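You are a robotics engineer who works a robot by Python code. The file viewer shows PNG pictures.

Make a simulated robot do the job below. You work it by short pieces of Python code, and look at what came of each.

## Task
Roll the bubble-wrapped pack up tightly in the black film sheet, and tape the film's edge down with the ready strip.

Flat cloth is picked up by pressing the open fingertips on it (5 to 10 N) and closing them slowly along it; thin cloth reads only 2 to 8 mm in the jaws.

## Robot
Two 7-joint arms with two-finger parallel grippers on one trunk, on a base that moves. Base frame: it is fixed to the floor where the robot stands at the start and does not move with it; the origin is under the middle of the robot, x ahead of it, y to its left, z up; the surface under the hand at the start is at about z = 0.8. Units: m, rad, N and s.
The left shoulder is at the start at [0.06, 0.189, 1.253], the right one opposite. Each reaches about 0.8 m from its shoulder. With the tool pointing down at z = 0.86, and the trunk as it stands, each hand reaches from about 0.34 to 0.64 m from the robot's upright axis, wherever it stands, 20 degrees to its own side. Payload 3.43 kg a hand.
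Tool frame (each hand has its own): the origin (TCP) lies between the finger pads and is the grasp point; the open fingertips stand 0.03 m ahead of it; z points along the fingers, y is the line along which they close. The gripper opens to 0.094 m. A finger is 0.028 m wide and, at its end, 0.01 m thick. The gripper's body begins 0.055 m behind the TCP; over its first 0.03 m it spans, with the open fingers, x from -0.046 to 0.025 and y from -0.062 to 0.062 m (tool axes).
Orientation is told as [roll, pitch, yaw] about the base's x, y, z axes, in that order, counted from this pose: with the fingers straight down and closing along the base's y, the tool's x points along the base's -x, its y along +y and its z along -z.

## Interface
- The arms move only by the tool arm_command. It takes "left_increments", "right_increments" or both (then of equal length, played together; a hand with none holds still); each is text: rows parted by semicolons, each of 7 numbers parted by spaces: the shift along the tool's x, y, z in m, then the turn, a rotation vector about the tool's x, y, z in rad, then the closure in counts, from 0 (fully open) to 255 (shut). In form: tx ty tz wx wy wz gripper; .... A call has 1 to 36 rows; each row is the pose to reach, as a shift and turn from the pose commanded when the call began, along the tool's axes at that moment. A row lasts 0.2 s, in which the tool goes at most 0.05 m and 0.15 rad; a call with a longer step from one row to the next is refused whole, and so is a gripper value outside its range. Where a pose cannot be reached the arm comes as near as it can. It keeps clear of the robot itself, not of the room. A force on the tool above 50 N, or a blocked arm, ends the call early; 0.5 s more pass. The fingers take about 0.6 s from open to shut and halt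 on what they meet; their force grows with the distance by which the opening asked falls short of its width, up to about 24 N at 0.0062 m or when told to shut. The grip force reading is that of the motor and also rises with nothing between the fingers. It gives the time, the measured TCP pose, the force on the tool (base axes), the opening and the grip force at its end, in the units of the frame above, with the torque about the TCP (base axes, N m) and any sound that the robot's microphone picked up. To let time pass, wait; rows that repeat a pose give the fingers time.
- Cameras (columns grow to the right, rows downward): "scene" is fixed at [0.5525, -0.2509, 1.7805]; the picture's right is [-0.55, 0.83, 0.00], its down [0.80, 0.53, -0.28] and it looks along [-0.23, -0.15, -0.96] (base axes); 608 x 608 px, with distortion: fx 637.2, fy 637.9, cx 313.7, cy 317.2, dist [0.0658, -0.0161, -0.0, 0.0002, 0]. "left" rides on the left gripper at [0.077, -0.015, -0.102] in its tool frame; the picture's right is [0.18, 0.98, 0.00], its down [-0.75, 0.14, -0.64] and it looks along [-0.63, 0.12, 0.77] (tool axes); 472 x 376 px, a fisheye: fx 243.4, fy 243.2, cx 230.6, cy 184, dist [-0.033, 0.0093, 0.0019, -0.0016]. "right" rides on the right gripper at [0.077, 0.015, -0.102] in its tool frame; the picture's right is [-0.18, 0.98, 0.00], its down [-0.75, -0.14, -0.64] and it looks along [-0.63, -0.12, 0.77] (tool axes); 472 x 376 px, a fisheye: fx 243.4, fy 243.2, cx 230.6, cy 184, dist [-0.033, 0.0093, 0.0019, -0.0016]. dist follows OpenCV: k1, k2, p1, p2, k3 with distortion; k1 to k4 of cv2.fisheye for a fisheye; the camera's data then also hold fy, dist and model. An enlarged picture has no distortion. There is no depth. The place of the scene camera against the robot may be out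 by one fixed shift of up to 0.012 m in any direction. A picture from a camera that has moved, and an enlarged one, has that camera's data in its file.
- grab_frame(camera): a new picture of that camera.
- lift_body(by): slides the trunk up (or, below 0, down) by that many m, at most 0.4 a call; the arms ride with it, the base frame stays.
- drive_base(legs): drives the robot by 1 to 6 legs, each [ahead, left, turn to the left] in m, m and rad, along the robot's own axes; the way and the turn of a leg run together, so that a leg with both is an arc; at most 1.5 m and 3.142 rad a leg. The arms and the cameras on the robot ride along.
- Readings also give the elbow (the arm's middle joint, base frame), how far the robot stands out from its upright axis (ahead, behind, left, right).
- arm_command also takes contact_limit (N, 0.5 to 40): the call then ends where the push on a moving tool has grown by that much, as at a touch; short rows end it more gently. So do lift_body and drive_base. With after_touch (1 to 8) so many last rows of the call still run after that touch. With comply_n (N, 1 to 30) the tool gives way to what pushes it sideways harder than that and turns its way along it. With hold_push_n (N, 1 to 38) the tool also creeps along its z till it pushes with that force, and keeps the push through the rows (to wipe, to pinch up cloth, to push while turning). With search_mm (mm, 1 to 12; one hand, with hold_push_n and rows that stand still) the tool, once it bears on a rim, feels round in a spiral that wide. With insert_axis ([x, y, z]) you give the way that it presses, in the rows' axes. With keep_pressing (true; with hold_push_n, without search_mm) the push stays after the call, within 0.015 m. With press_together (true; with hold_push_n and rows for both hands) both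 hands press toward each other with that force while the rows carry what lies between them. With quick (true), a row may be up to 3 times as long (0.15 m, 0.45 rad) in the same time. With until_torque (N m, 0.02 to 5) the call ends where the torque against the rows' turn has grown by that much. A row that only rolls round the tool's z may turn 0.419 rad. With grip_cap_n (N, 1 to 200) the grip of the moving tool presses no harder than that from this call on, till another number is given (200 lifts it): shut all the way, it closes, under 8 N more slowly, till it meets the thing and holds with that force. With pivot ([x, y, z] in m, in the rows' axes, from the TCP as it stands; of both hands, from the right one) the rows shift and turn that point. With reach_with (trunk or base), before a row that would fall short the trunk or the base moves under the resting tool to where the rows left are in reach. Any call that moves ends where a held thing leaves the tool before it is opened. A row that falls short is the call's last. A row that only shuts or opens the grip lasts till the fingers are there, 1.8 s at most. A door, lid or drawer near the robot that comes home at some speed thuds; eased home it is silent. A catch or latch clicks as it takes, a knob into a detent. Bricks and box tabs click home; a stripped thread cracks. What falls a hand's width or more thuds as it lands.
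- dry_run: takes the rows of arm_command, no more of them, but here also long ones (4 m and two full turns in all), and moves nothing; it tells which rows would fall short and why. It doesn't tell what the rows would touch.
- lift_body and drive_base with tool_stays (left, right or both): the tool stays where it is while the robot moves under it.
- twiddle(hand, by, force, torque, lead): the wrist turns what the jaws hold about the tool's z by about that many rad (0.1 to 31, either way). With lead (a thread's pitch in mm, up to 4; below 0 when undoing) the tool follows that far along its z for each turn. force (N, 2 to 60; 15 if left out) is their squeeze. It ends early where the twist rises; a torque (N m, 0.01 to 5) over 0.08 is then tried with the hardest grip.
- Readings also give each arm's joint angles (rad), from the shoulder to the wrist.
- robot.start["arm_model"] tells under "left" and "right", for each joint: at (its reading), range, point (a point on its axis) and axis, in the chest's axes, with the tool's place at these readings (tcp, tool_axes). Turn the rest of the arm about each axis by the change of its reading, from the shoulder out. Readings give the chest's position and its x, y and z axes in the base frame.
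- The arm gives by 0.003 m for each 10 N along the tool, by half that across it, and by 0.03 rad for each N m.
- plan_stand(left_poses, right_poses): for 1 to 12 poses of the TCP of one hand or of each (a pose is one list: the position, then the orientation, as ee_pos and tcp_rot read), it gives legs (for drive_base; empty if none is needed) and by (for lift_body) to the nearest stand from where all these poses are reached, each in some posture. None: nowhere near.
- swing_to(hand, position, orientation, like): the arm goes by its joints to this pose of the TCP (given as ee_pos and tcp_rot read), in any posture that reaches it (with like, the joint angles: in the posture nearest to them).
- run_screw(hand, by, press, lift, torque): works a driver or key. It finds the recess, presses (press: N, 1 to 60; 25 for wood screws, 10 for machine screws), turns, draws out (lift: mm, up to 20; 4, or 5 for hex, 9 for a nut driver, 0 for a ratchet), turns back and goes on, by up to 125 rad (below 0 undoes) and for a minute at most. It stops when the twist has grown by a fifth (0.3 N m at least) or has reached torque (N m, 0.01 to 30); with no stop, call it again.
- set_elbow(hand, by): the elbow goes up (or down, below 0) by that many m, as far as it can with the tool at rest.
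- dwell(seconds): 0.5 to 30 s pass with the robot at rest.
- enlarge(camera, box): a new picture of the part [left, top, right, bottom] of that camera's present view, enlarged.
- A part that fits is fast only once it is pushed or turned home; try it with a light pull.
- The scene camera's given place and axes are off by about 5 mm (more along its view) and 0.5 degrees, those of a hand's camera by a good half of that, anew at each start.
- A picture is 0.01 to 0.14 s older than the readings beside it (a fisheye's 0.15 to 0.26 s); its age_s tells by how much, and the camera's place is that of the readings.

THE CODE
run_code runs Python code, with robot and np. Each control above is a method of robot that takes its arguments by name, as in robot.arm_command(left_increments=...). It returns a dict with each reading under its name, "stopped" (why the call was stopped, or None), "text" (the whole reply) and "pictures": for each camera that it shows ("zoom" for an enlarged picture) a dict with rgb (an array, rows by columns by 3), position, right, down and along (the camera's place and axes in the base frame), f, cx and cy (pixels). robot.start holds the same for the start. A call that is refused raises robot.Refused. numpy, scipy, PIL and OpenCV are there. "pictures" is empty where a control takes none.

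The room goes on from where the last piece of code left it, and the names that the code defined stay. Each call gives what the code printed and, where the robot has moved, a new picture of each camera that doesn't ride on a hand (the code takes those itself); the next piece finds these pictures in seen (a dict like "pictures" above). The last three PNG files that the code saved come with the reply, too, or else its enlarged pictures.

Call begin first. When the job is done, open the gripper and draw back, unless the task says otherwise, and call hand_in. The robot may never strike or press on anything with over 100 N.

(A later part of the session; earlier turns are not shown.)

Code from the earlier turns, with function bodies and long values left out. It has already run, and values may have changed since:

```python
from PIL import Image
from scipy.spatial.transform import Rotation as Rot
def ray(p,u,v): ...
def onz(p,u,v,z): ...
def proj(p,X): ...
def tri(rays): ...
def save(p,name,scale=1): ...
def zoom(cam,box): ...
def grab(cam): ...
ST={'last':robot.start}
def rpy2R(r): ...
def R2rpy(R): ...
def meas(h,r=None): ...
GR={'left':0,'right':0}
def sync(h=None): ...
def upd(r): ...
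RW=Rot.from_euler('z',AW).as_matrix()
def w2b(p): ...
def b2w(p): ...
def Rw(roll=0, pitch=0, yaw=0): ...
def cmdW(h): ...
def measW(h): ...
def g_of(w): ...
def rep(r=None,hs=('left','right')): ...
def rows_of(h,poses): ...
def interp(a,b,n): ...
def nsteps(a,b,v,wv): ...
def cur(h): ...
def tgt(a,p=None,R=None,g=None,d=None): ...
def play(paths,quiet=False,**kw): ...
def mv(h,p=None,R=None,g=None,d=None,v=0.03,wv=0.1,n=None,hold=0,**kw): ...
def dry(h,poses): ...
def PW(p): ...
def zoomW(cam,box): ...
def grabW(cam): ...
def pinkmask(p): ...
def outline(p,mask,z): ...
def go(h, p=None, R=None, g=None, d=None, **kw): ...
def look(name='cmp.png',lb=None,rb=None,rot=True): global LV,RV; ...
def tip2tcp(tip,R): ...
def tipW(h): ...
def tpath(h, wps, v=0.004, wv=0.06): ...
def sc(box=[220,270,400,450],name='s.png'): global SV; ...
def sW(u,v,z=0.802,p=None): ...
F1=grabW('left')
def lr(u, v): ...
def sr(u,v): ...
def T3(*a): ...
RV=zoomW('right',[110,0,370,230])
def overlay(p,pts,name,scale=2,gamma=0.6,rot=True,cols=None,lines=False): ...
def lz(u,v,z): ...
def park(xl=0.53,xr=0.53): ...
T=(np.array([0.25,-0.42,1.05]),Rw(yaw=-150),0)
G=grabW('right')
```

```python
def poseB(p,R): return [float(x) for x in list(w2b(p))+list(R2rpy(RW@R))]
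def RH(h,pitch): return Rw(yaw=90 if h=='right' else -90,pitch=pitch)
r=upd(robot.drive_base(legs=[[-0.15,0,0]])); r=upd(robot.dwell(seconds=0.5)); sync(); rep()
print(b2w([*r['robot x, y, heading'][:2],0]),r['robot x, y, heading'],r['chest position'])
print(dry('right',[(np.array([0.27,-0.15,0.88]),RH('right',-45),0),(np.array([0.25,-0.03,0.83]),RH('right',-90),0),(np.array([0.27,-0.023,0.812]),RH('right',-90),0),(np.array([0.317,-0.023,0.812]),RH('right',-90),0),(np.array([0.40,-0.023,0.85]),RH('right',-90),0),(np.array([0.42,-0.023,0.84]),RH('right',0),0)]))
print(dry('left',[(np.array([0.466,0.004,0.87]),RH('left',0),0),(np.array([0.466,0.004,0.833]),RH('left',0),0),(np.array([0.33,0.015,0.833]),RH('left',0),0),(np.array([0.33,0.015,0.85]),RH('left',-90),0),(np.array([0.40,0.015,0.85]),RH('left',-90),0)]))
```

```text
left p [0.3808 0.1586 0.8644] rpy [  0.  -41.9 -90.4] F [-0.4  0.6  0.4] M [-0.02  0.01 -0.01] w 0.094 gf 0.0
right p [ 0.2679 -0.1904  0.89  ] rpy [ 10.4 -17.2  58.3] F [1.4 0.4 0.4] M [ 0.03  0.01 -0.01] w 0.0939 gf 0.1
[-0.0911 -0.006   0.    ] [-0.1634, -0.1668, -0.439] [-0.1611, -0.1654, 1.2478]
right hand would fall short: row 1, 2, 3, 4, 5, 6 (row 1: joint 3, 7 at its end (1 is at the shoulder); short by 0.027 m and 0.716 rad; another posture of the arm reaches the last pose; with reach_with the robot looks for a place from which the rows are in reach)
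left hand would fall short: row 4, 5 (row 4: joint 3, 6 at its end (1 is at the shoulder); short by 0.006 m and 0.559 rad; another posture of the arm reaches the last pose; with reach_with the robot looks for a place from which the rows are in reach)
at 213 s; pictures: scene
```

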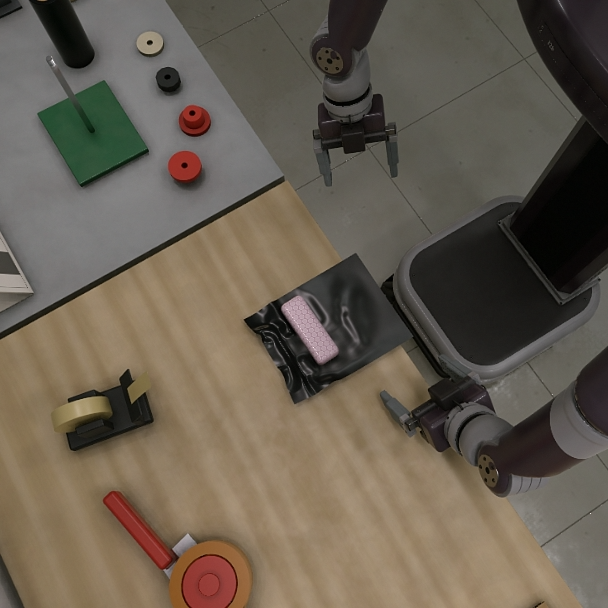

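```python
from scipy.optimize import least_squares
AM=robot.start['arm_model']
def fk(h,q,allpts=False):
    m=AM[h]; Rr=np.eye(3); t=np.zeros(3); pts=[]
    for i in range(7):
        a=np.array(m['axis'][i]); a/=np.linalg.norm(a); pt=np.array(m['point'][i])
        pts.append(Rr@pt+t)
        Ri=Rot.from_rotvec(a*(q[i]-m['at'][i])).as_matrix()
        t=Rr@(pt-Ri@pt)+t; Rr=Rr@Ri
    p=Rr@np.array(m['tcp'])+t; R=Rr@np.array(m['tool_axes']).T
    return (p,R,np.array(pts)) if allpts else (p,R)
def chestW(r=None):
    r=r or ST['last']; return b2w(r['chest position']),RW.T@np.array(r['chest axes']).T
c,Cx=chestW(); print(c,Cx)
for h in('left','right'):
    q=ST['last'][h+'_joint angles']; p,R=fk(h,q); print(q,Cx@p+c-measW(h)[0],np.abs(Cx@R-measW(h)[1]).max())
def ik(h,p,R,c,q0,wreg=0.02):
    lo,hi=np.array(AM[h]['range']).T; mid=(lo+hi)/2
    def f(q):
        pp,RR=fk(h,q)
        return np.r_[(pp+c-p)*10,Rot.from_matrix(R.T@RR).as_rotvec()*2,wreg*((q-mid)/((hi-lo)/2))**3,0.002*(q-q0)]
    s=least_squares(f,np.clip(q0,lo+1e-3,hi-1e-3),bounds=(lo,hi),max_nfev=60)
    return s.x,np.linalg.norm(s.fun[:3])/10,np.linalg.norm(s.fun[3:6])/2
for cz in (1.25,1.10,0.95):
  for cx in (-0.09,-0.16):
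    print('chest',cx,cz)
    q=np.array([-0.4,1.0,0.3,1.4,0,0.4,-1.2])
    for pit in (0,-20,-40,-60,-75,-90):
        R=RH('left',pit); p=np.array([0.42,0.015,0.825])-0.025*R[:,2]
        q,e1,e2=ik('left',p,R,np.array([cx,-0.006,cz]),q); print('  ',pit,q.round(2),round(e1,3),round(e2,3))
```

```text
[-0.0896 -0.0038  1.2478] [[ 0.9999  0.008   0.0017]
 [-0.008   0.9999  0.0001]
 [-0.0017 -0.0002  1.    ]]
[0.276, 1.166, 0.499, 1.134, 0.995, 0.874, -2.71] [-0.0013  0.0022  0.0004] 0.003388856418695031
[0.209, 0.293, 1.503, 1.04, 0.759, 0.508, -1.97] [0.0001 0.0022 0.0008] 0.0018165381835490435
chest -0.09 1.25
   0 [-0.36  1.32  0.14  1.15 -0.    0.53 -1.21] 0.0 0.0
   -20 [-0.43  0.89  0.95  0.88 -0.97  0.17 -0.21] 0.0 0.0
   -40 [-0.51  0.81  1.28  0.75 -2.36  0.46  1.25] 0.0 0.0
   -60 [-0.59  0.99  1.37  0.59 -2.48  0.9   1.44] 0.0 0.0
   -75 [-0.61  1.2   1.58  0.03 -2.44  0.96  1.35] 0.005 0.087
   -90 [-0.58  1.25  1.51  0.03 -2.5   0.96  1.36] 0.021 0.327
chest -0.16 1.25
   0 [-0.31  1.65 -0.05  0.66 -0.    0.89 -1.26] 0.0 0.0
   -20 [-0.36  1.28  0.3   1.05 -0.59  0.22 -0.65] 0.0 0.0
   -40 [-0.43  1.    1.12  0.53 -2.1   0.31  0.88] 0.0 0.0
   -60 [-0.48  1.15  1.18  0.46 -2.5   0.74  1.33] 0.0 0.0
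   -75 [-0.51  1.42  1.22  0.09 -2.52  0.96  1.33] 0.0 0.001
   -90 [-0.49  1.57  1.08  0.03 -2.59  0.96  1.33] 0.018 0.21
chest -0.09 1.1
   0 [-0.36  0.95  0.1   1.41 -0.    0.68 -1.21] 0.0 0.0
   -20 [-0.43  0.69  0.38  1.61 -0.79  0.2  -0.39] 0.0 0.0
   -40 [-0.51  0.28  1.2   1.25 -2.14  0.38  1.  ] 0.0 0.0
   -60 [-0.59  0.35  1.35  1.21 -2.45  0.86  1.4 ] 0.0 0.0
   -75 [-0.62  0.33  1.66  0.84 -2.42  0.96  1.35] 0.009 0.104
   -90 [-0.6   0.43  1.66  0.7  -2.44  0.96  1.33] 0.031 0.322
chest -0.16 1.1
   0 [-0.31  1.19 -0.    1.   -0.    0.95 -1.26] 0.0 0.0
   -20 [-0.36  0.9   0.22  1.37 -0.38  0.34 -0.87] 0.0 0.0
   -40 [-0.43  0.45  1.16  0.92 -1.72  0.27  0.49] 0.0 0.0
   -60 [-0.48  0.48  1.31  0.93 -2.46  0.69  1.27] 0.0 0.0
   -75 [-0.51  0.58  1.55  0.6  -2.52  0.96  1.33] 0.0 0.001
   -90 [-0.51  0.87  1.66  0.03 -2.52  0.96  1.25] 0.025 0.119
chest -0.09 0.95
   0 [-0.36  0.79 -0.2   1.57 -0.    0.96 -1.21] 0.002 0.024
   -20 [-0.43  0.47  0.13  1.74 -0.3   0.5  -0.9 ] 0.0 0.0
   -40 [-0.51  0.27  0.39  1.89 -1.7   0.32  0.54] 0.0 0.0
   -60 [-0.59  0.06  0.89  1.76 -2.32  0.72  1.21] 0.0 0.0
   -75 [-0.64 -0.17  1.49  1.37 -2.37  0.96  1.25] 0.0 0.001
   -90 [-0.6  -0.24  1.66  1.22 -2.45  0.96  1.25] 0.016 0.197
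chest -0.16 0.95
   0 [-0.31  0.93 -0.21  1.34 -0.    0.96 -1.26] 0.012 0.123
   -20 [-0.37  0.66  0.1   1.42 -0.21  0.65 -1.06] 0.0 0.0
   -40 [-0.43  0.46  0.31  1.66 -1.34  0.28  0.1 ] 0.0 0.0
   -60 [-0.48  0.12  1.04  1.37 -2.26  0.55  1.03] 0.0 0.0
   -75 [-0.51  0.1   1.3   1.22 -2.47  0.87  1.24] 0.0 0.0
   -90 [-0.51  0.06  1.66  0.83 -2.53  0.96  1.24] 0.009 0.095
at 213 s; pictures: none, as the robot has not moved
```

```python
def J(h): return np.array(ST['last'][h+'_joint angles'])
c,Cx=chestW()
def shoulder(h):
    c,Cx=chestW(); return c+Cx@np.array(AM[h]['point'][0])
print(shoulder('left'),shoulder('right'))
ys=shoulder('right')[1]
go('right',p=[0.36,ys,0.92],R=RH('right',0),v=0.03,wv=0.14); print(J('right'))
path=[(np.array([0.36,ys,0.92]),RH('right',-a),0) for a in np.arange(6,91,6)]
print(dry('right',path))
```

```text
[-0.029   0.1856  1.148 ] [-0.032  -0.192   1.1483]
right p [ 0.3587 -0.1931  0.9192] rpy [ 0.  -0.1 90. ] F [-1.1 -0.5 -0.6] M [-0.    0.03  0.02] w 0.0939 gf 0.1
[-0.01   0.475  1.154  1.009  0.     0.503 -1.566]
every row is in reach
at 215 s; pictures: scene
```

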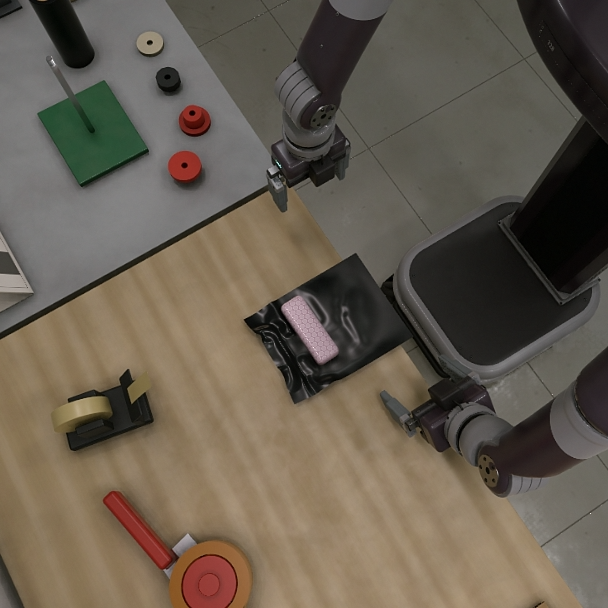

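```python
def Rz(a): return Rot.from_euler('z',a,degrees=True).as_matrix()
for e in (-6,-3,3,6):
    print(e,dry('right',[(np.array([0.36,ys,0.92]),Rz(e)@RH('right',-a),0) for a in np.arange(6,91,6)])[:120])
sync('right')
for k in range(3):
    r=play({'right':path[5*k:5*k+5]}); print(J('right'),r['time_s'])
print(dry('right',[(np.array([0.27,-0.15,0.88]),RH('right',-90),0),(np.array([0.27,-0.023,0.812]),RH('right',-90),0),(np.array([0.317,-0.023,0.812]),RH('right',-90),0),(np.array([0.40,-0.023,0.85]),RH('right',-90),0)]))
```

```text
-6 right hand would fall short: row 7, 8, 9, 10, 11, 12, 13, 14, 15 (row 7: joint 3, 5 at its end (1 is at the shoulder); s
-3 every row is in reach
3 every row is in reach
6 right hand would fall short: row 5, 6, 7, 8, 9, 10, 11, 12, 13, 14, 15 (row 5: joint 3 at its end (1 is at the shoulder)
right p [ 0.3594 -0.1917  0.9201] rpy [-30.    0.2  90. ] F [-1.1  0.5 -0.3] M [ 0.07 -0.    0.05] w 0.0939 gf 0.0
[-0.016  0.061  1.597  1.14   0.038 -0.18  -1.602] 216.7
right p [ 0.3608 -0.1921  0.9186] rpy [-60.   0.  90.] F [-0.1 -0.3  0.6] M [-0.01 -0.    0.02] w 0.0939 gf 0.1
[-0.021  0.379  1.597  1.213  0.014 -1.098 -1.571] 218.1
right p [ 0.3602 -0.1921  0.9209] rpy [-90.    0.4  89.9] F [-0.7 -0.6  0. ] M [ 0.02 -0.01  0.03] w 0.0939 gf 0.0
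[-0.017  0.894  1.477  0.984  0.012 -1.784 -1.576] 219.7
right hand would fall short: row 2, 3 (row 2: the arm would meet the robot's body; short by 0.128 m and 0.0 rad; another posture of the arm reaches the last pose; with reach_with the robot looks for a place from which the rows are in reach)
at 220 s; pictures: scene
```

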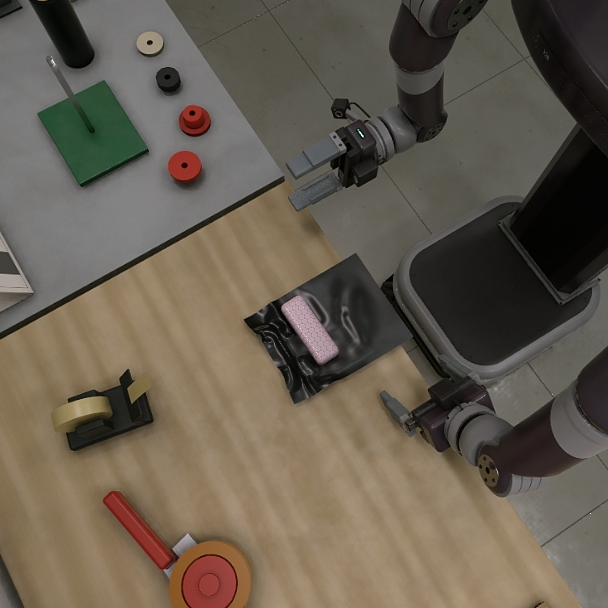

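```python
print(dry('right',[(np.array([0.31,-0.19,0.88]),RH('right',-90),0),(np.array([0.31,-0.19,0.812]),RH('right',-90),0),(np.array([0.31,-0.10,0.812]),RH('right',-90),0),(np.array([0.31,-0.023,0.812]),RH('right',-90),0)]))
go('left',p=[0.44,0.10,0.90],R=Rw(yaw=-90,roll=-15),v=0.03,wv=0.13)
go('left',p=[0.466,0.004,0.885],R=Rw(yaw=-88),v=0.03,wv=0.13); print(J('left'))
F1=grabW('left'); print(outline(F1,pinkmask(F1),0.813))
overlay(F1,[],'l.png',rot=False)
```

```text
right hand would fall short: row 4 (row 4: the arm would meet the robot's body; short by 0.068 m and 0.0 rad; the last pose is in reach with the trunk moved by -0.1 m; with reach_with the robot looks for a place from which the rows are in reach)
left p [0.4405 0.0996 0.8994] rpy [ -0.2 -15.  -90.1] F [-0.3 -0.3  0.3] M [-0.01  0.02  0.  ] w 0.094 gf 0.0
left p [0.4659 0.0057 0.8862] rpy [ -0.2  -0.2 -88.4] F [-0.3 -0.8 -0.4] M [0.   0.01 0.01] w 0.094 gf 0.1
[-0.335  1.285  0.133  0.97   0.009  0.752 -1.203]
((467.2715759277344, -14.290496826171875), (41.875553131103516, 120.20108795166016), 1.5740145444869995)
at 224 s; pictures: scene, l.png
```

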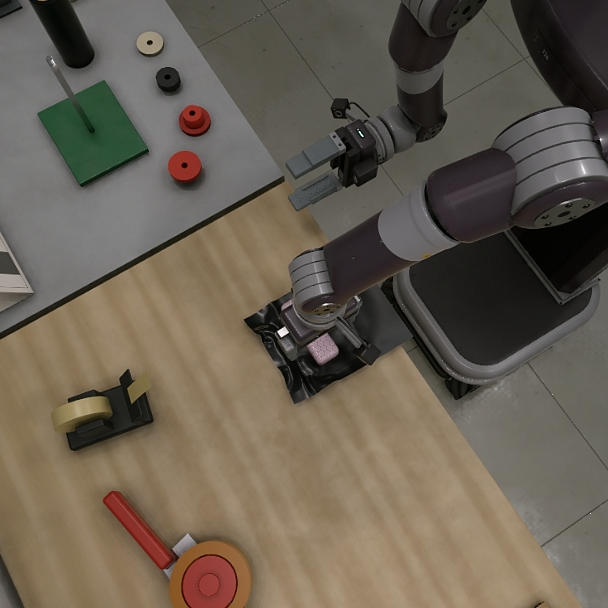

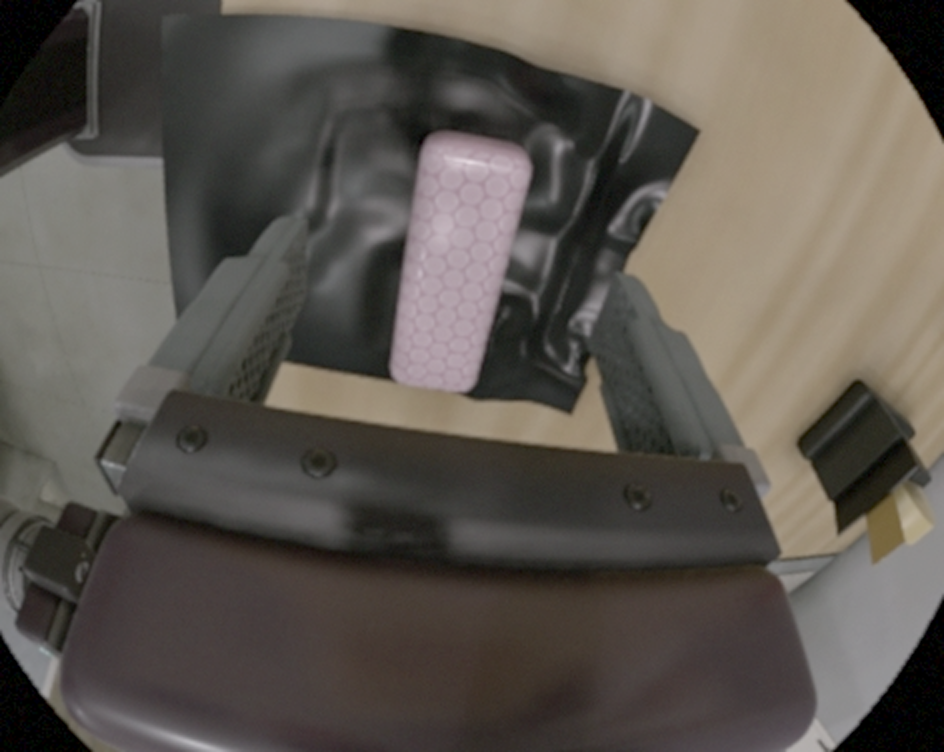

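```python
go('left',p=[0.466,0.004,0.86],R=Rw(yaw=-88.3),g=g_of(0.054),v=0.02)
mv('left',p=[0.466,0.004,0.8335],v=0.005)
mv('left',g=255,n=1,hold=5,grip_cap_n=14)
G0=measW('left')
mv('left',d=[0,0,0.008],v=0.004)
mv('left',p=[0.40,0.014,0.8415],R=Rw(yaw=-90),v=0.006)
mv('right',p=[0.36,-0.19,0.90],v=0.02,quiet=True)
r=upd(robot.drive_base(legs=[[-0.05,0,0]],tool_stays='both')); r=upd(robot.dwell(seconds=0.5)); sync(); rep()
print(chestW()[0],J('left'),J('right'))
print(dry('right',[(np.array([0.31,-0.19,0.88]),RH('right',-90),0),(np.array([0.31,-0.19,0.812]),RH('right',-90),0),(np.array([0.31,-0.10,0.812]),RH('right',-90),0),(np.array([0.31,-0.023,0.812]),RH('right',-90),0)]))
F1=grabW('left'); overlay(F1,[],'l.png',rot=False)
```

```text
left p [0.4651 0.0027 0.8597] rpy [  0.    0.1 -88.1] F [ 0.7 -0.1  0.1] M [ 0.02  0.04 -0.03] w 0.0539 gf 0.1
left p [0.4653 0.0032 0.8329] rpy [  0.    0.1 -88.1] F [-0.9  0.3  0.2] M [-0.    0.01 -0.03] w 0.0539 gf 0.1
left p [0.4647 0.0032 0.834 ] rpy [  0.    0.1 -88.1] F [-0.1 -0.7  0.3] M [0.   0.02 0.02] w 0.0398 gf 13.7
left p [0.4645 0.0043 0.8404] rpy [  0.    0.1 -88.1] F [ 0.3 -0.1 -1.4] M [-0.   -0.01  0.  ] w 0.0398 gf 13.5
left p [0.3992 0.0129 0.8413] rpy [  0.3   0.1 -89.7] F [-0.4 -0.4 -0.8] M [ 0.02  0.02 -0.04] w 0.0398 gf 13.9
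left p [0.4002 0.0138 0.8395] rpy [  0.3   0.1 -89.7] F [-0.1 -0.3 -0.4] M [ 0.03 -0.03  0.01] w 0.0398 gf 13.9
right p [ 0.3593 -0.1912  0.8993] rpy [-89.9   0.4  89.9] F [-0.7  0.9 -0.8] M [ 0.   -0.01 -0.02] w 0.0939 gf 0.0
[-0.1377 -0.0056  1.2308] [-0.339  1.33   0.192  0.97  -0.007  0.642 -1.213] [-0.024  1.04   1.333  0.845  0.019 -1.649 -1.576]
every row is in reach
at 237 s; pictures: scene, l.png
```

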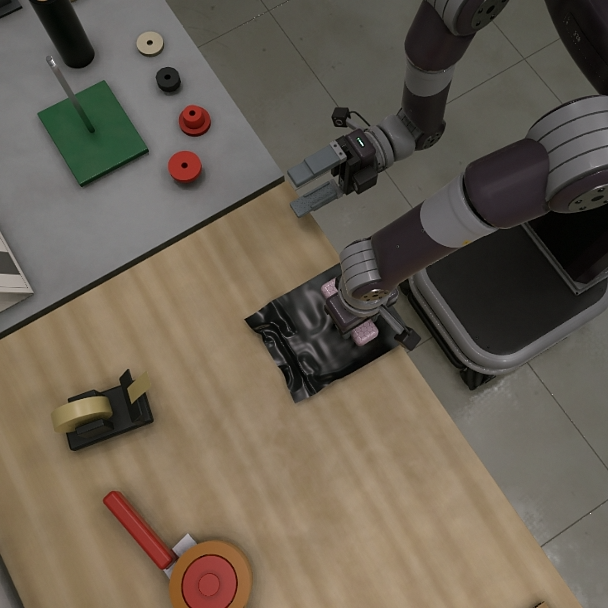

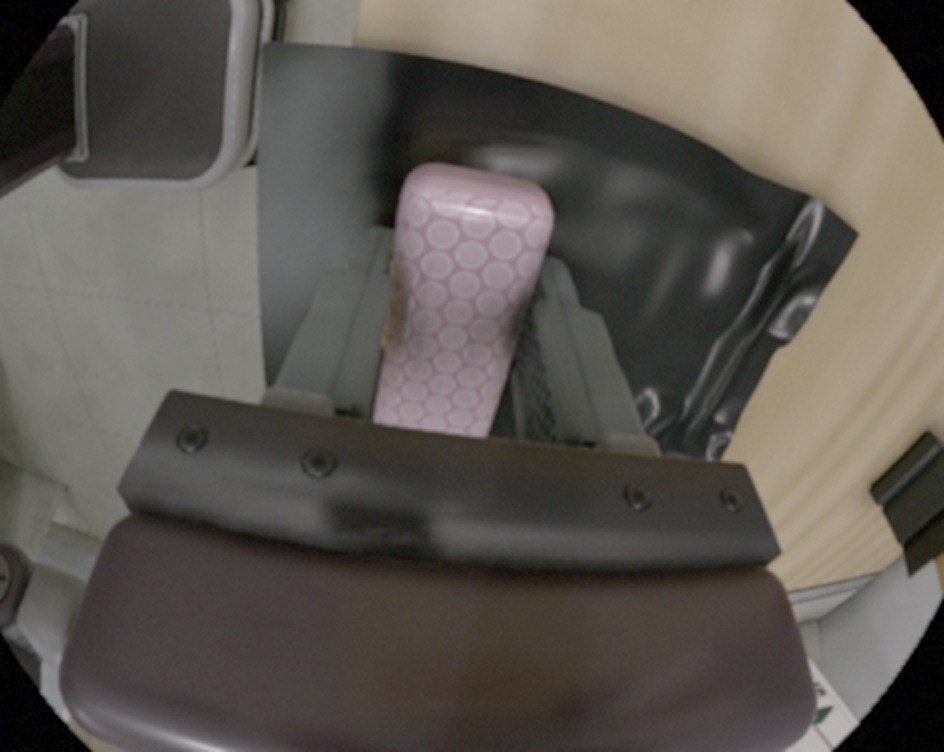

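```python
print('edge L',[onz(F1,u/2,v/2,0.801) for u,v in [(262,42),(257,180),(258,300),(265,385)]])
RR90=RH('right',-90)
mv('right',p=[0.295,-0.19,0.88],R=RR90,g=g_of(0.06),v=0.02,quiet=True)
mv('right',p=[0.295,-0.15,0.813],v=0.02,quiet=True)
go('right',p=[0.300,-0.024,0.813],R=RR90,v=0.015); print(J('right'))
def up(p,name=None,scale=1.5,gamma=0.6):
    # picture turned so that the room's up is up
    im=(255*(p['rgb']/255.)**gamma).astype(np.uint8)
    return im
def two(name='a.png',lb=None,rb=None):
    global LV,RV
    LV=zoomW('left',lb or [110,0,350,230]); RV=zoomW('right',rb or [120,0,360,230])
    im=np.hstack([up(LV)[::-1,::-1],up(RV)[::-1,::-1]])
    Image.fromarray(im).resize((1416,708),Image.LANCZOS).save(name)
two(); sc(box=[280,230,440,390])
```

```text
edge L [array([0.3297, 0.0824, 0.801 ]), array([0.3308, 0.0377, 0.801 ]), array([ 0.3302, -0.0083,  0.801 ]), array([ 0.3302, -0.0502,  0.801 ])]

right p [ 0.2998 -0.0679  0.8138] rpy [-89.8  -0.1  89.9] F [-0.5  0.8  0. ] M [-0.01  0.   -0.03] w 0.0601 gf 0.2
STOPPED stopped in row 8 (right hand): the arm was blocked (arm near the robot's body); the commanded pose is now the measured one
[-0.632  1.497  1.143  0.585  0.627 -1.639 -1.52 ]
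at 241 s; pictures: scene, a.png, s.png
```

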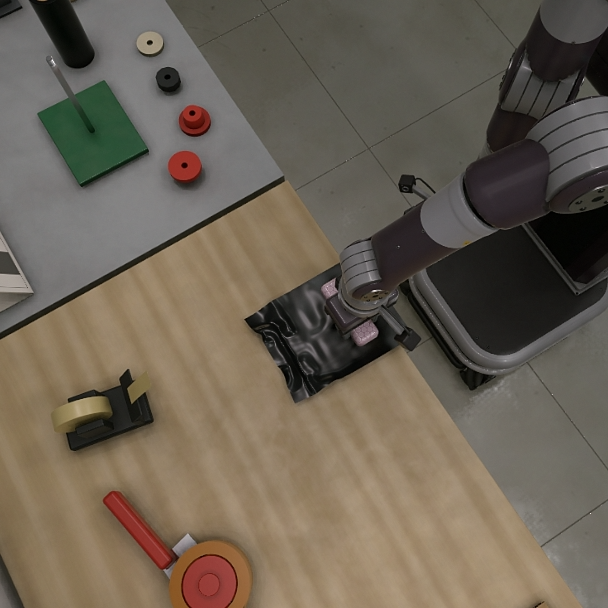

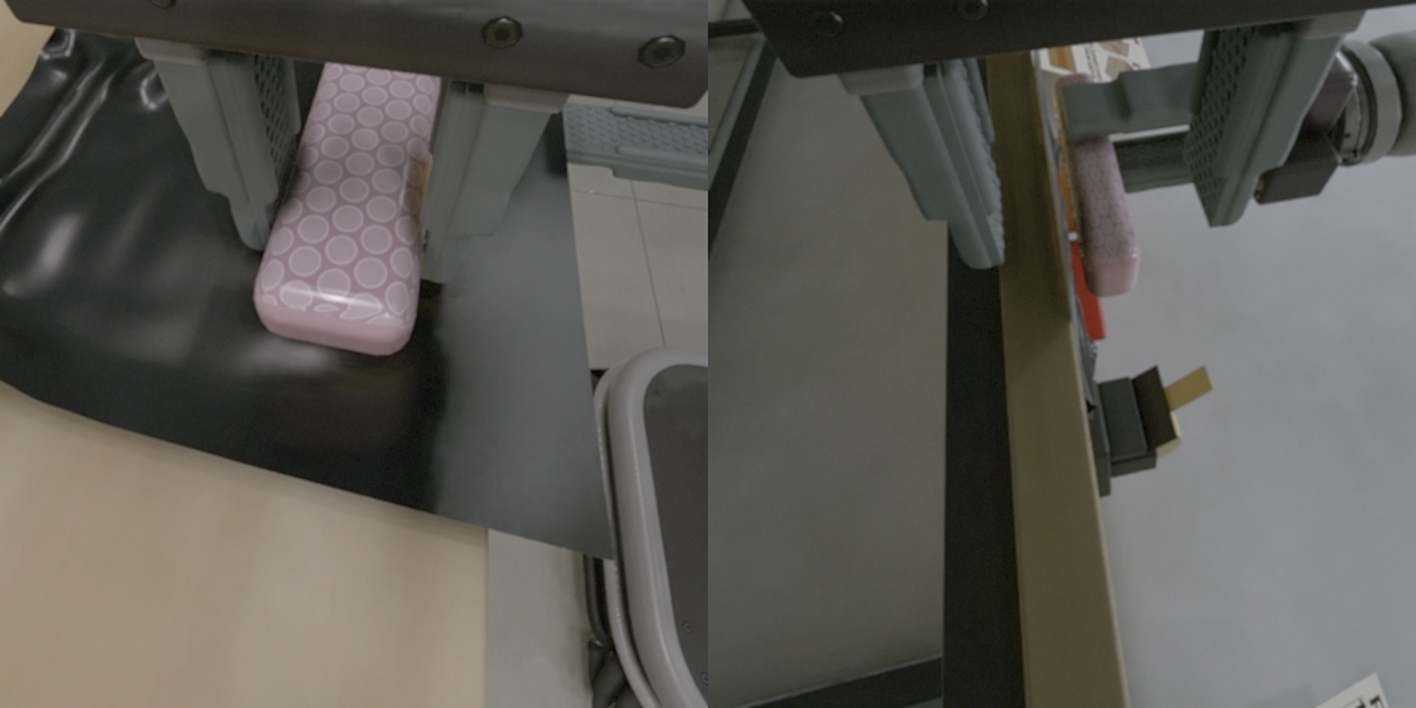

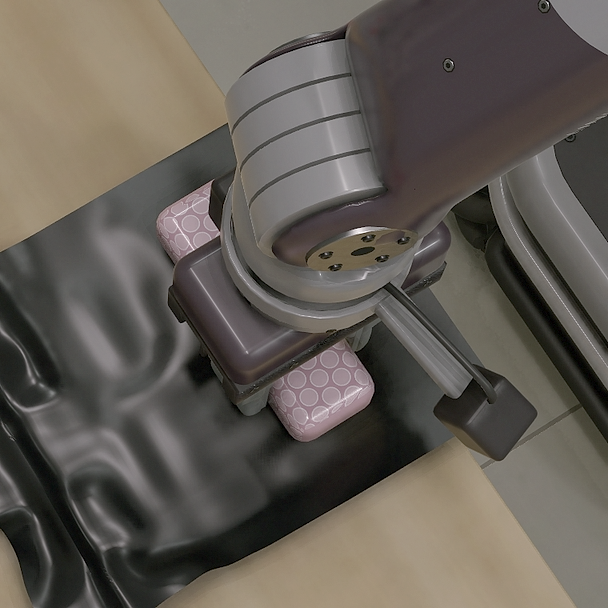

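```python
mv('right',p=[0.302,-0.11,0.813],v=0.015,quiet=True)
r=upd(robot.lift_body(by=-0.09,tool_stays='both')); r=upd(robot.dwell(seconds=0.5)); sync(); rep()
print(chestW()[0],J('left'),J('right'))
print(dry('right',[(np.array([0.31,-0.06,0.812]),RR90,GR['right']),(np.array([0.31,-0.021,0.812]),RR90,GR['right']),(np.array([0.30,-0.015,0.812]),RR90,GR['right'])]))
```

```text
left p [0.4003 0.0127 0.8434] rpy [  0.3   0.1 -89.7] F [ 0.3  0.  -0.8] M [ 0.02  0.02 -0.01] w 0.0398 gf 13.8
right p [ 0.3019 -0.1112  0.8134] rpy [-89.8  -0.1  89.9] F [-0.5  0.3  0.3] M [-0.02  0.    0.  ] w 0.0601 gf 0.1
[-0.1387 -0.0029  1.2289] [-0.339  1.306  0.227  0.951 -0.007  0.651 -1.213] [-0.442  1.477  1.176  0.641  0.44  -1.707 -1.504]
every row is in reach
at 245 s; pictures: scene
```

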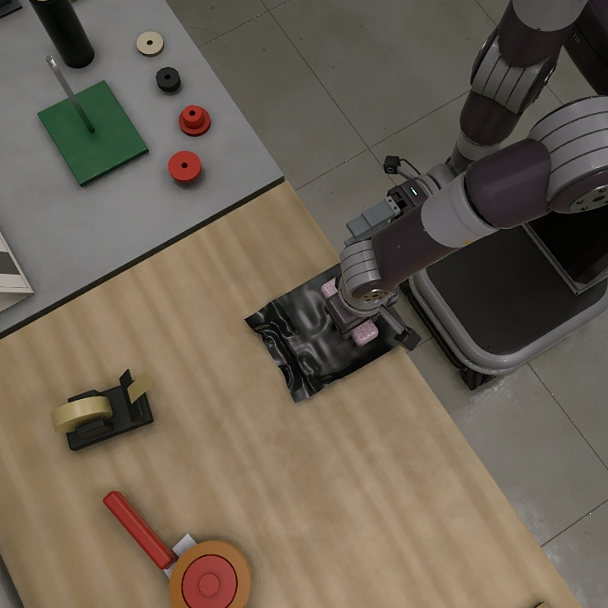

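```python
r=upd(robot.lift_body(by=-0.04,tool_stays='both')); print(r['text'])
sync()
```

```text
time_s: 246.5
left_ee_pos: [0.2912, -0.3532, 0.8438]
left_tcp_rot: [0.006, 0.001, -1.994]
left_wrist_force: [1.0, 0.3, 0.2]
left_moment: [0.02, -0.02, 0.02]
left_gripper_width: 0.0398
left_finger_force: 13.6
left_joint angles: [-0.339, 1.281, 0.26, 0.935, -0.007, 0.656, -1.213]
left_elbow: [0.1485, -0.2158, 1.2419]
right_ee_pos: [0.1507, -0.4252, 0.814]
right_tcp_rot: [-1.568, -0.002, 1.142]
right_wrist_force: [0.5, 1.4, 1.0]
right_moment: [0.03, 0.0, -0.01]
right_gripper_width: 0.0601
right_finger_force: 0.0
right_joint angles: [-0.443, 1.463, 1.162, 0.682, 0.443, -1.721, -1.499]
right_elbow: [-0.0259, -0.3404, 1.0886]
right hand out of reach, approached as far as the arm can: row 1
trunk travel left (down, up): [-0.798, 0.192]
robot x, y, heading: [-0.2116, -0.1432, -0.436]
stands out: [0.591, 0.258, 0.272, 0.276]
chest position: [-0.2071, -0.1451, 1.2263]
chest axes: [[0.9067, -0.4218, -0.0021], [0.4218, 0.9067, 0.0002], [0.0019, -0.001, 1.0]]
stops so far: 1
at 247 s; pictures: scene
```

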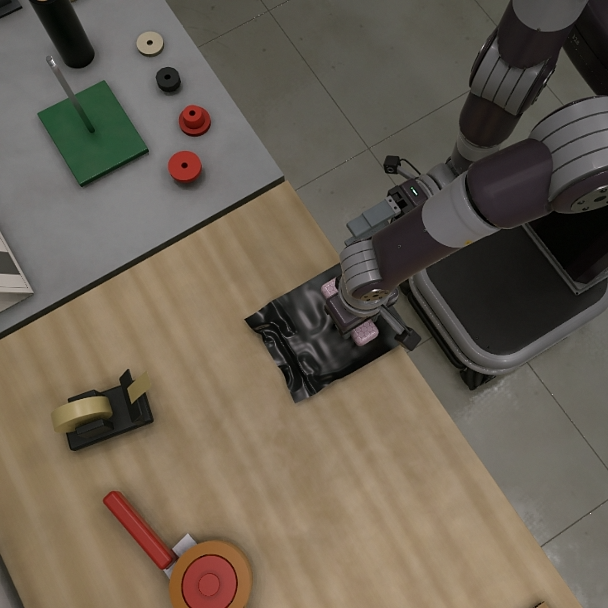

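```python
mv('left',p=[0.380,0.016,0.8415],R=Rw(yaw=-90),v=0.006)
r=upd(robot.drive_base(legs=[[-0.035,0.04,0]],tool_stays='both')); print(r['text'][:200]); r=upd(robot.dwell(seconds=0.5)); sync(); rep()
print(chestW()[0],J('left'),J('right'))
print(dry('right',[(np.array([0.305,-0.06,0.812]),RR90,GR['right']),(np.array([0.305,-0.021,0.812]),RR90,GR['right']),(np.array([0.295,-0.0,0.812]),RR90,GR['right'])]))
```

```text
left p [0.3794 0.0163 0.8396] rpy [  0.3   0.1 -89.7] F [-0.3 -0.  -0.3] M [-0.    0.01  0.04] w 0.0398 gf 13.5
time_s: 249.8
left_ee_pos: [0.2742, -0.3432, 0.8392]
left_tcp_rot: [0.006, 0.001, -1.994]
left_wrist_force: [0.5, 0.3, 0.0]
left_moment: [0.02, 0.0, -0.01]
left_gripper_width: 0.0398
left_finger_force
left p [0.3802 0.015  0.8394] rpy [  0.3   0.1 -89.7] F [-0.2 -0.2 -0.5] M [0.   0.02 0.  ] w 0.0398 gf 13.5
right p [ 0.2997 -0.1117  0.8141] rpy [-89.8  -0.1  89.9] F [0.6 0.6 0.3] M [-0.    0.01 -0.04] w 0.0601 gf 0.1
[-0.1741  0.035   1.2265] [-0.394  1.436  0.152  0.754 -0.007  0.792 -1.159] [-0.206  1.475  1.114  0.667  0.201 -1.681 -1.546]
every row is in reach
at 250 s; pictures: scene
```

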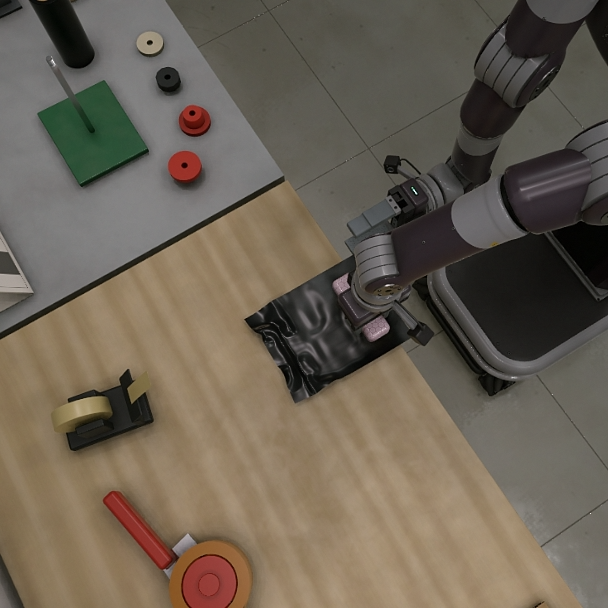

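```python
go('right',p=[0.315,-0.022,0.8135],R=RR90,v=0.012); print(J('right'))
RL0=RH('left',0)
print(dry('left',[(np.array([0.35,0.016,0.838]),RL0,255),(np.array([0.329,0.016,0.835]),RL0,255),(np.array([0.32,0.014,0.83]),RL0,255)]))
two()
```

```text
right p [ 0.315  -0.0236  0.8132] rpy [-90.4   0.   89.9] F [-0.1  1.1  1. ] M [-0.   -0.01  0.02] w 0.0601 gf 0.1
[-0.532  1.532  0.99   0.607  0.525 -1.567 -1.58 ]
every row is in reach
at 253 s; pictures: scene, a.png
```

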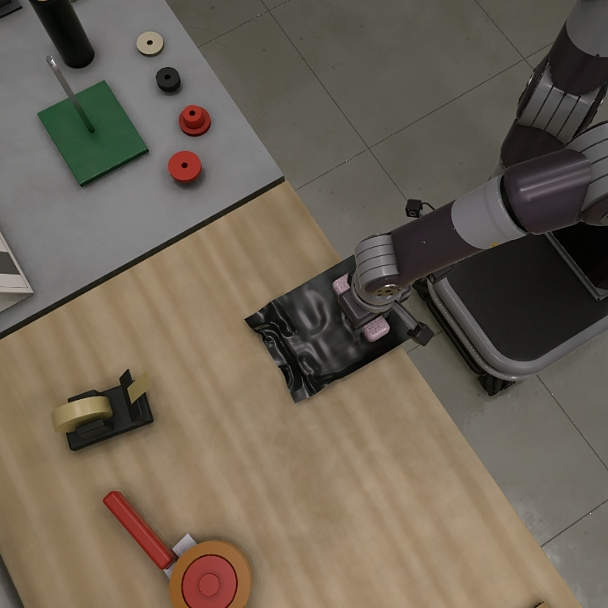

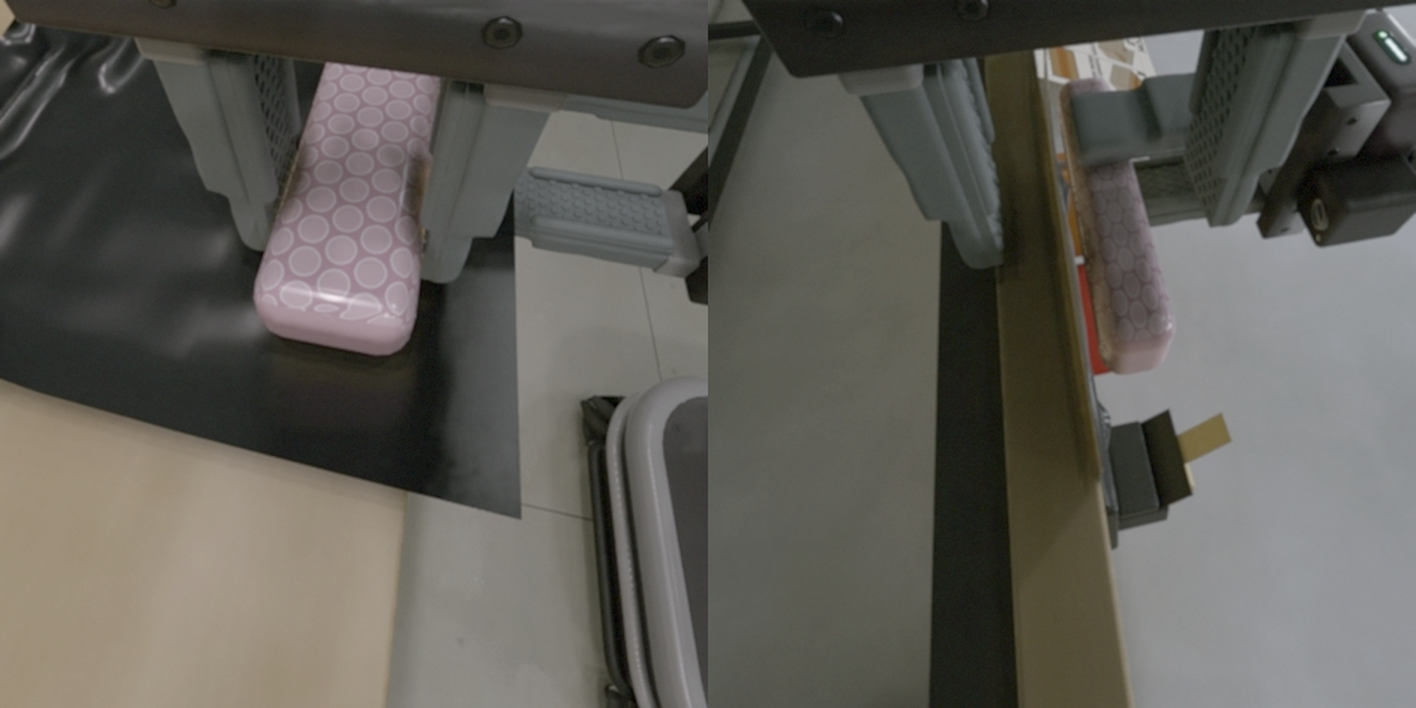

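```python
print([lz(u,v,0.801) for u,v in [(514,190),(517,350),(521,518),(405,492),(0,380)]])
print([lz(u,v,z) for u,v,z in [(255,295,0.826),(418,315,0.826),(330,345,0.812)]])
sync('left')
mv('left',p=[0.345,0.016,0.840],R=RL0,v=0.004)
mv('left',p=[0.329,0.016,0.838],R=RL0,v=0.004)
mv('left',p=[0.329,0.016,0.835],R=RL0,v=0.002)
two()
```

```text
[array([ 0.3288, -0.0053,  0.801 ]), array([0.329 , 0.0467, 0.801 ]), array([0.3289, 0.0829, 0.801 ]), array([0.3548, 0.0831, 0.801 ]), array([0.4614, 0.0795, 0.801 ])]
[array([0.396 , 0.0541, 0.826 ]), array([0.3575, 0.0516, 0.826 ]), array([0.3775, 0.0579, 0.812 ])]
left p [0.3434 0.0166 0.8411] rpy [  0.3   0.1 -89.7] F [ 0.2 -0.5 -1.1] M [0.02 0.02 0.  ] w 0.0398 gf 13.7
left p [0.3285 0.0168 0.8385] rpy [  0.3   0.1 -89.6] F [ 0.4 -0.1 -1.1] M [ 0.01 -0.   -0.02] w 0.0398 gf 13.6
left p [0.3289 0.0166 0.8348] rpy [  0.3   0.1 -89.7] F [ 0.4 -0.9 -0.2] M [-0.    0.01  0.  ] w 0.0398 gf 13.9
at 257 s; pictures: scene, a.png
```

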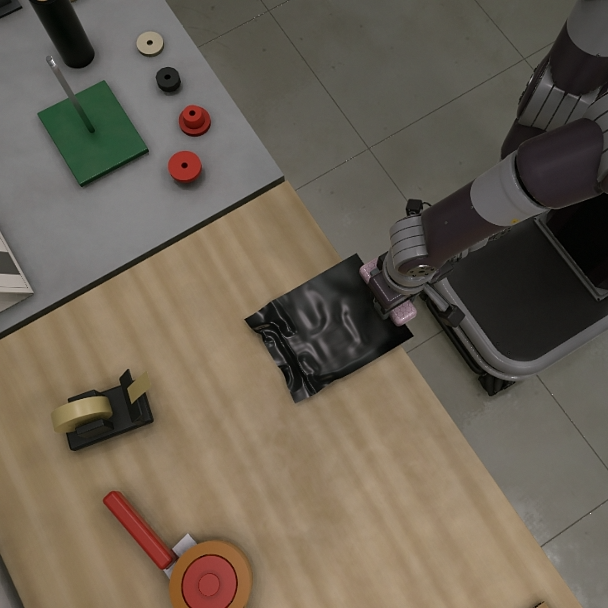

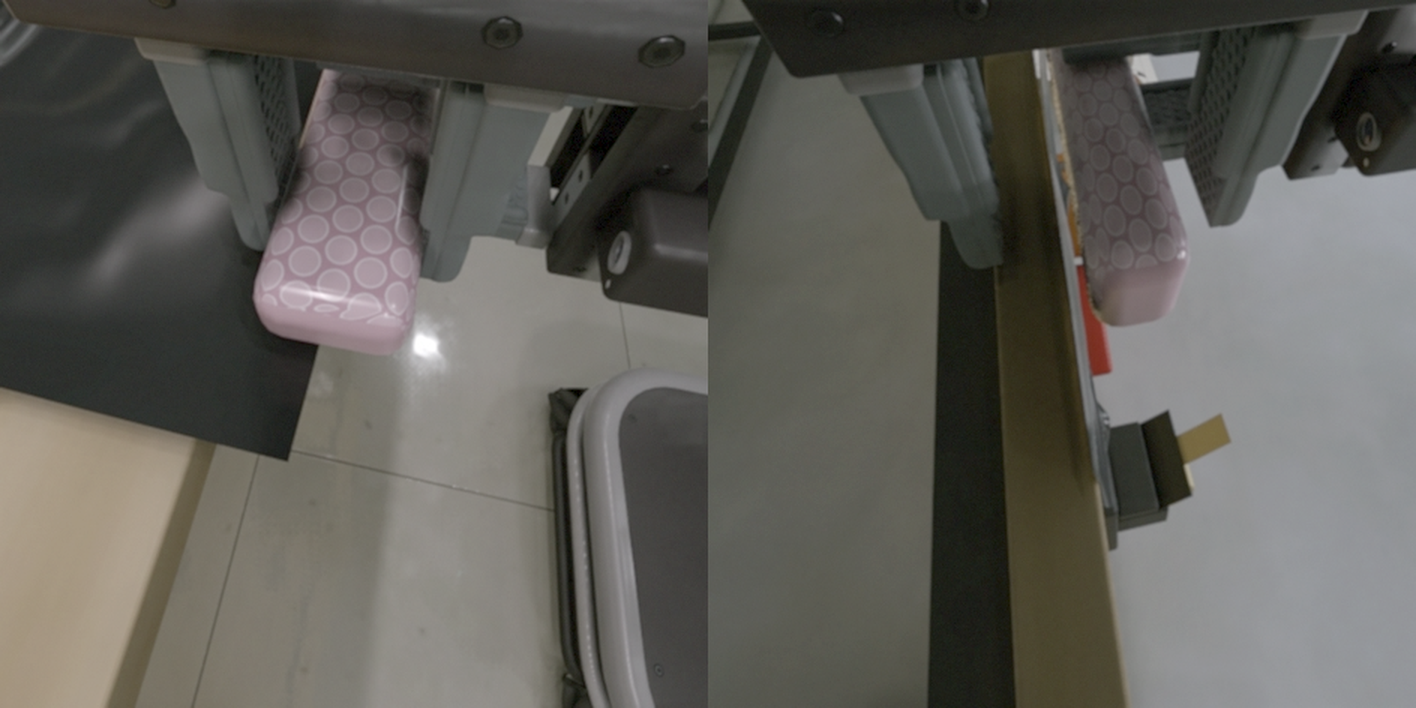

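```python
mv('right',g=g_of(0.030),n=5,hold=1,quiet=True)
mv('right',g=255,n=1,hold=5,grip_cap_n=14)
rep(); two()
```

```text
right p [ 0.316  -0.0229  0.8134] rpy [-90.2  -0.1  89.9] F [0.3 0.3 2.7] M [ 0.04 -0.    0.03] w 0.0286 gf 14.0
left p [0.3278 0.0156 0.8339] rpy [  0.4   0.3 -89.7] F [ 0.9 -0.9 -3.5] M [ 0.07 -0.    0.04] w 0.0398 gf 13.5
right p [ 0.316  -0.0229  0.8134] rpy [-90.2  -0.1  89.9] F [0.3 0.3 2.7] M [ 0.04 -0.    0.03] w 0.0286 gf 14.0
at 261 s; pictures: scene, a.png
```

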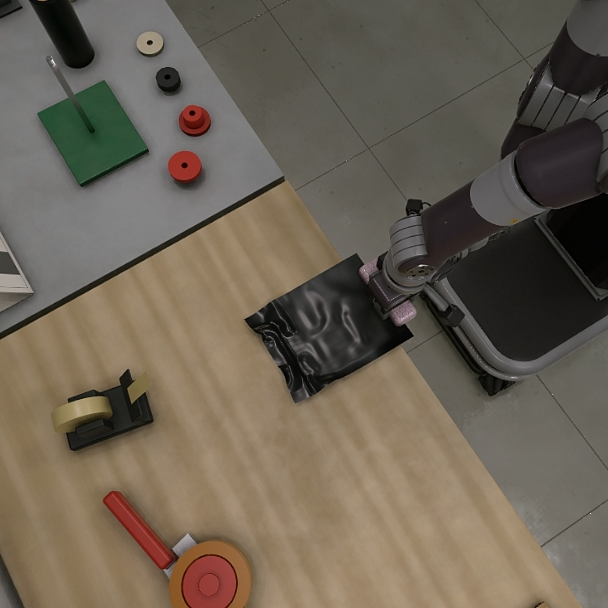

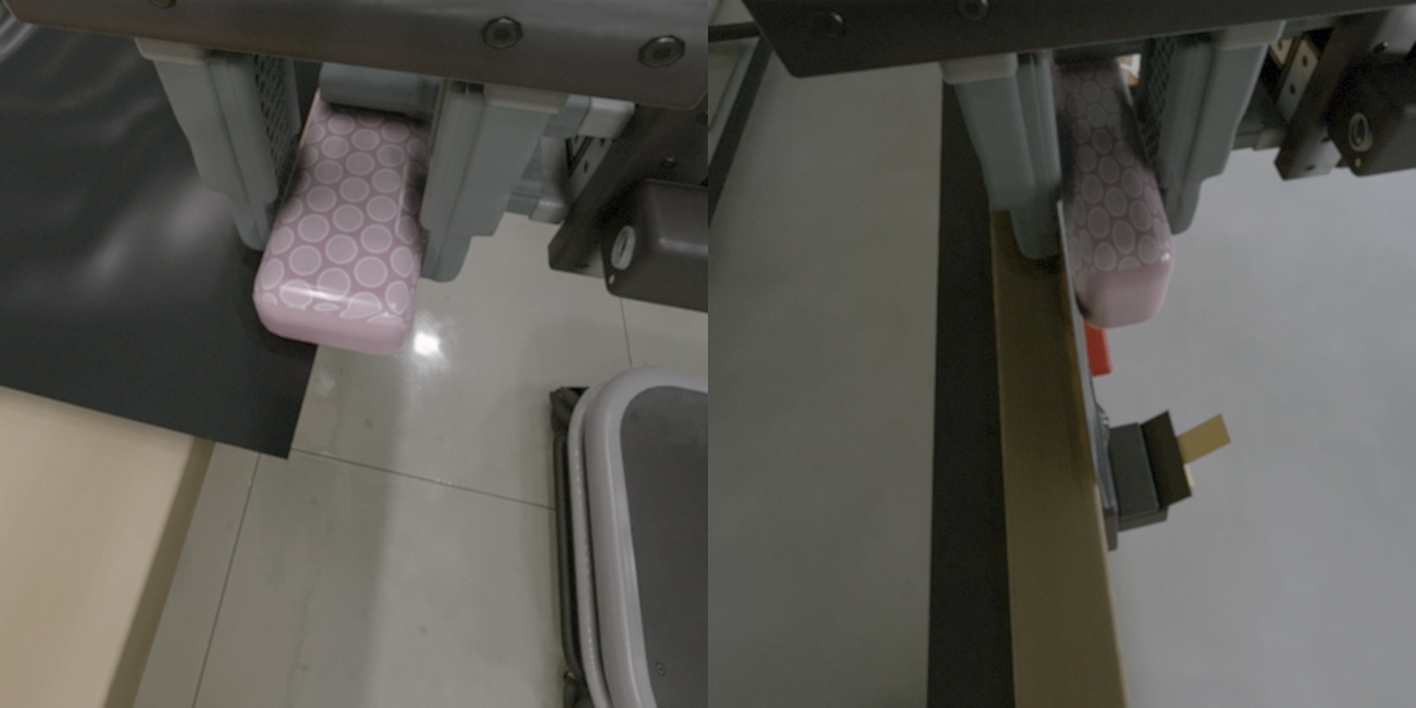

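```python
mv('left',g=g_of(0.056),n=4,hold=2,quiet=True)
mv('left',d=[0,0.01,0.04],v=0.008)
rep(); two(rb=[170,70,300,200])
```

```text
left p [0.328  0.0265 0.8759] rpy [  0.3   0.1 -89.9] F [ 1.  -0.2 -0.3] M [-0.01  0.04  0.  ] w 0.056 gf 0.0
left p [0.328  0.0265 0.8759] rpy [  0.3   0.1 -89.9] F [ 1.  -0.2 -0.3] M [-0.01  0.04  0.  ] w 0.056 gf 0.0
right p [ 0.315  -0.0238  0.8131] rpy [-90.1   0.1  89.8] F [-0.1  0.6  0. ] M [-0.02  0.   -0.04] w 0.0286 gf 14.5
at 264 s; pictures: scene, a.png
```

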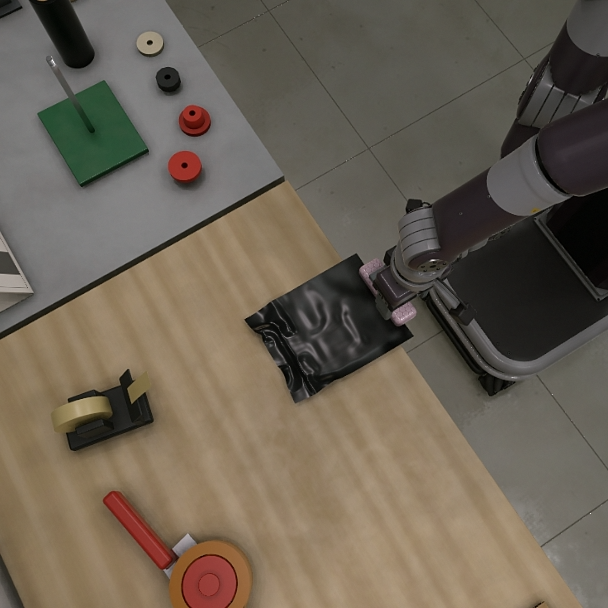

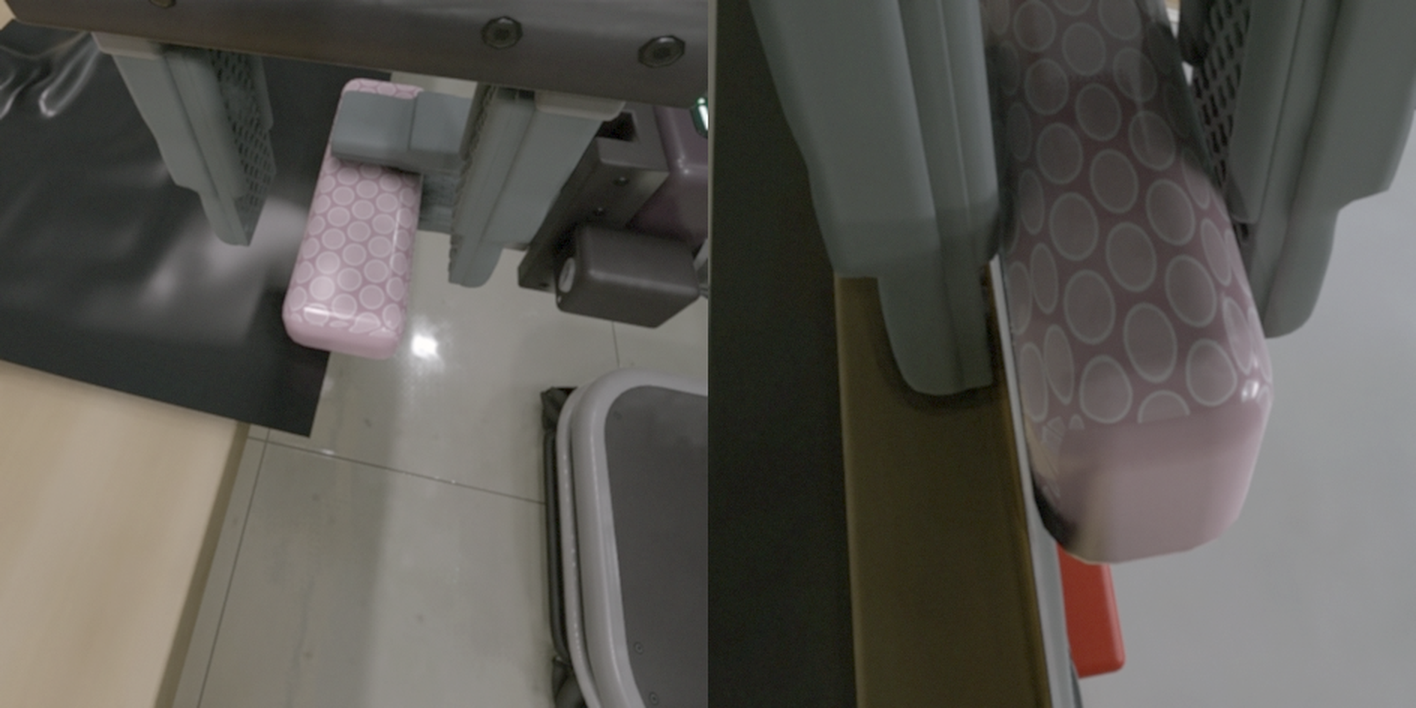

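```python
go('left',p=[0.40,0.16,0.875],R=Rw(yaw=-90,roll=-42),g=0,v=0.025,wv=0.12)
sync('right')
mv('right',d=[0.0,0,0.012],v=0.004,quiet=True)
mv('right',d=[0.012,0,0.018],v=0.004,quiet=True)
mv('right',d=[0.05,0,0.0],v=0.005)
two(lb=[160,80,300,220],rb=[170,70,300,200]); sc(box=[230,230,430,430])
```

```text
OFF left 0.009475541803771269

OFF left 0.008949854179076847

left p [0.3955 0.1523 0.8759] rpy [ -0.2 -39.1 -89.8] F [ 0.5 -0.1  1. ] M [-0.   -0.04 -0.01] w 0.0939 gf 0.1
right p [ 0.3765 -0.0224  0.8425] rpy [-90.1   0.1  89.9] F [0.2 0.4 0. ] M [-0.04 -0.02  0.02] w 0.0283 gf 14.0
at 272 s; pictures: scene, a.png, s.png
```

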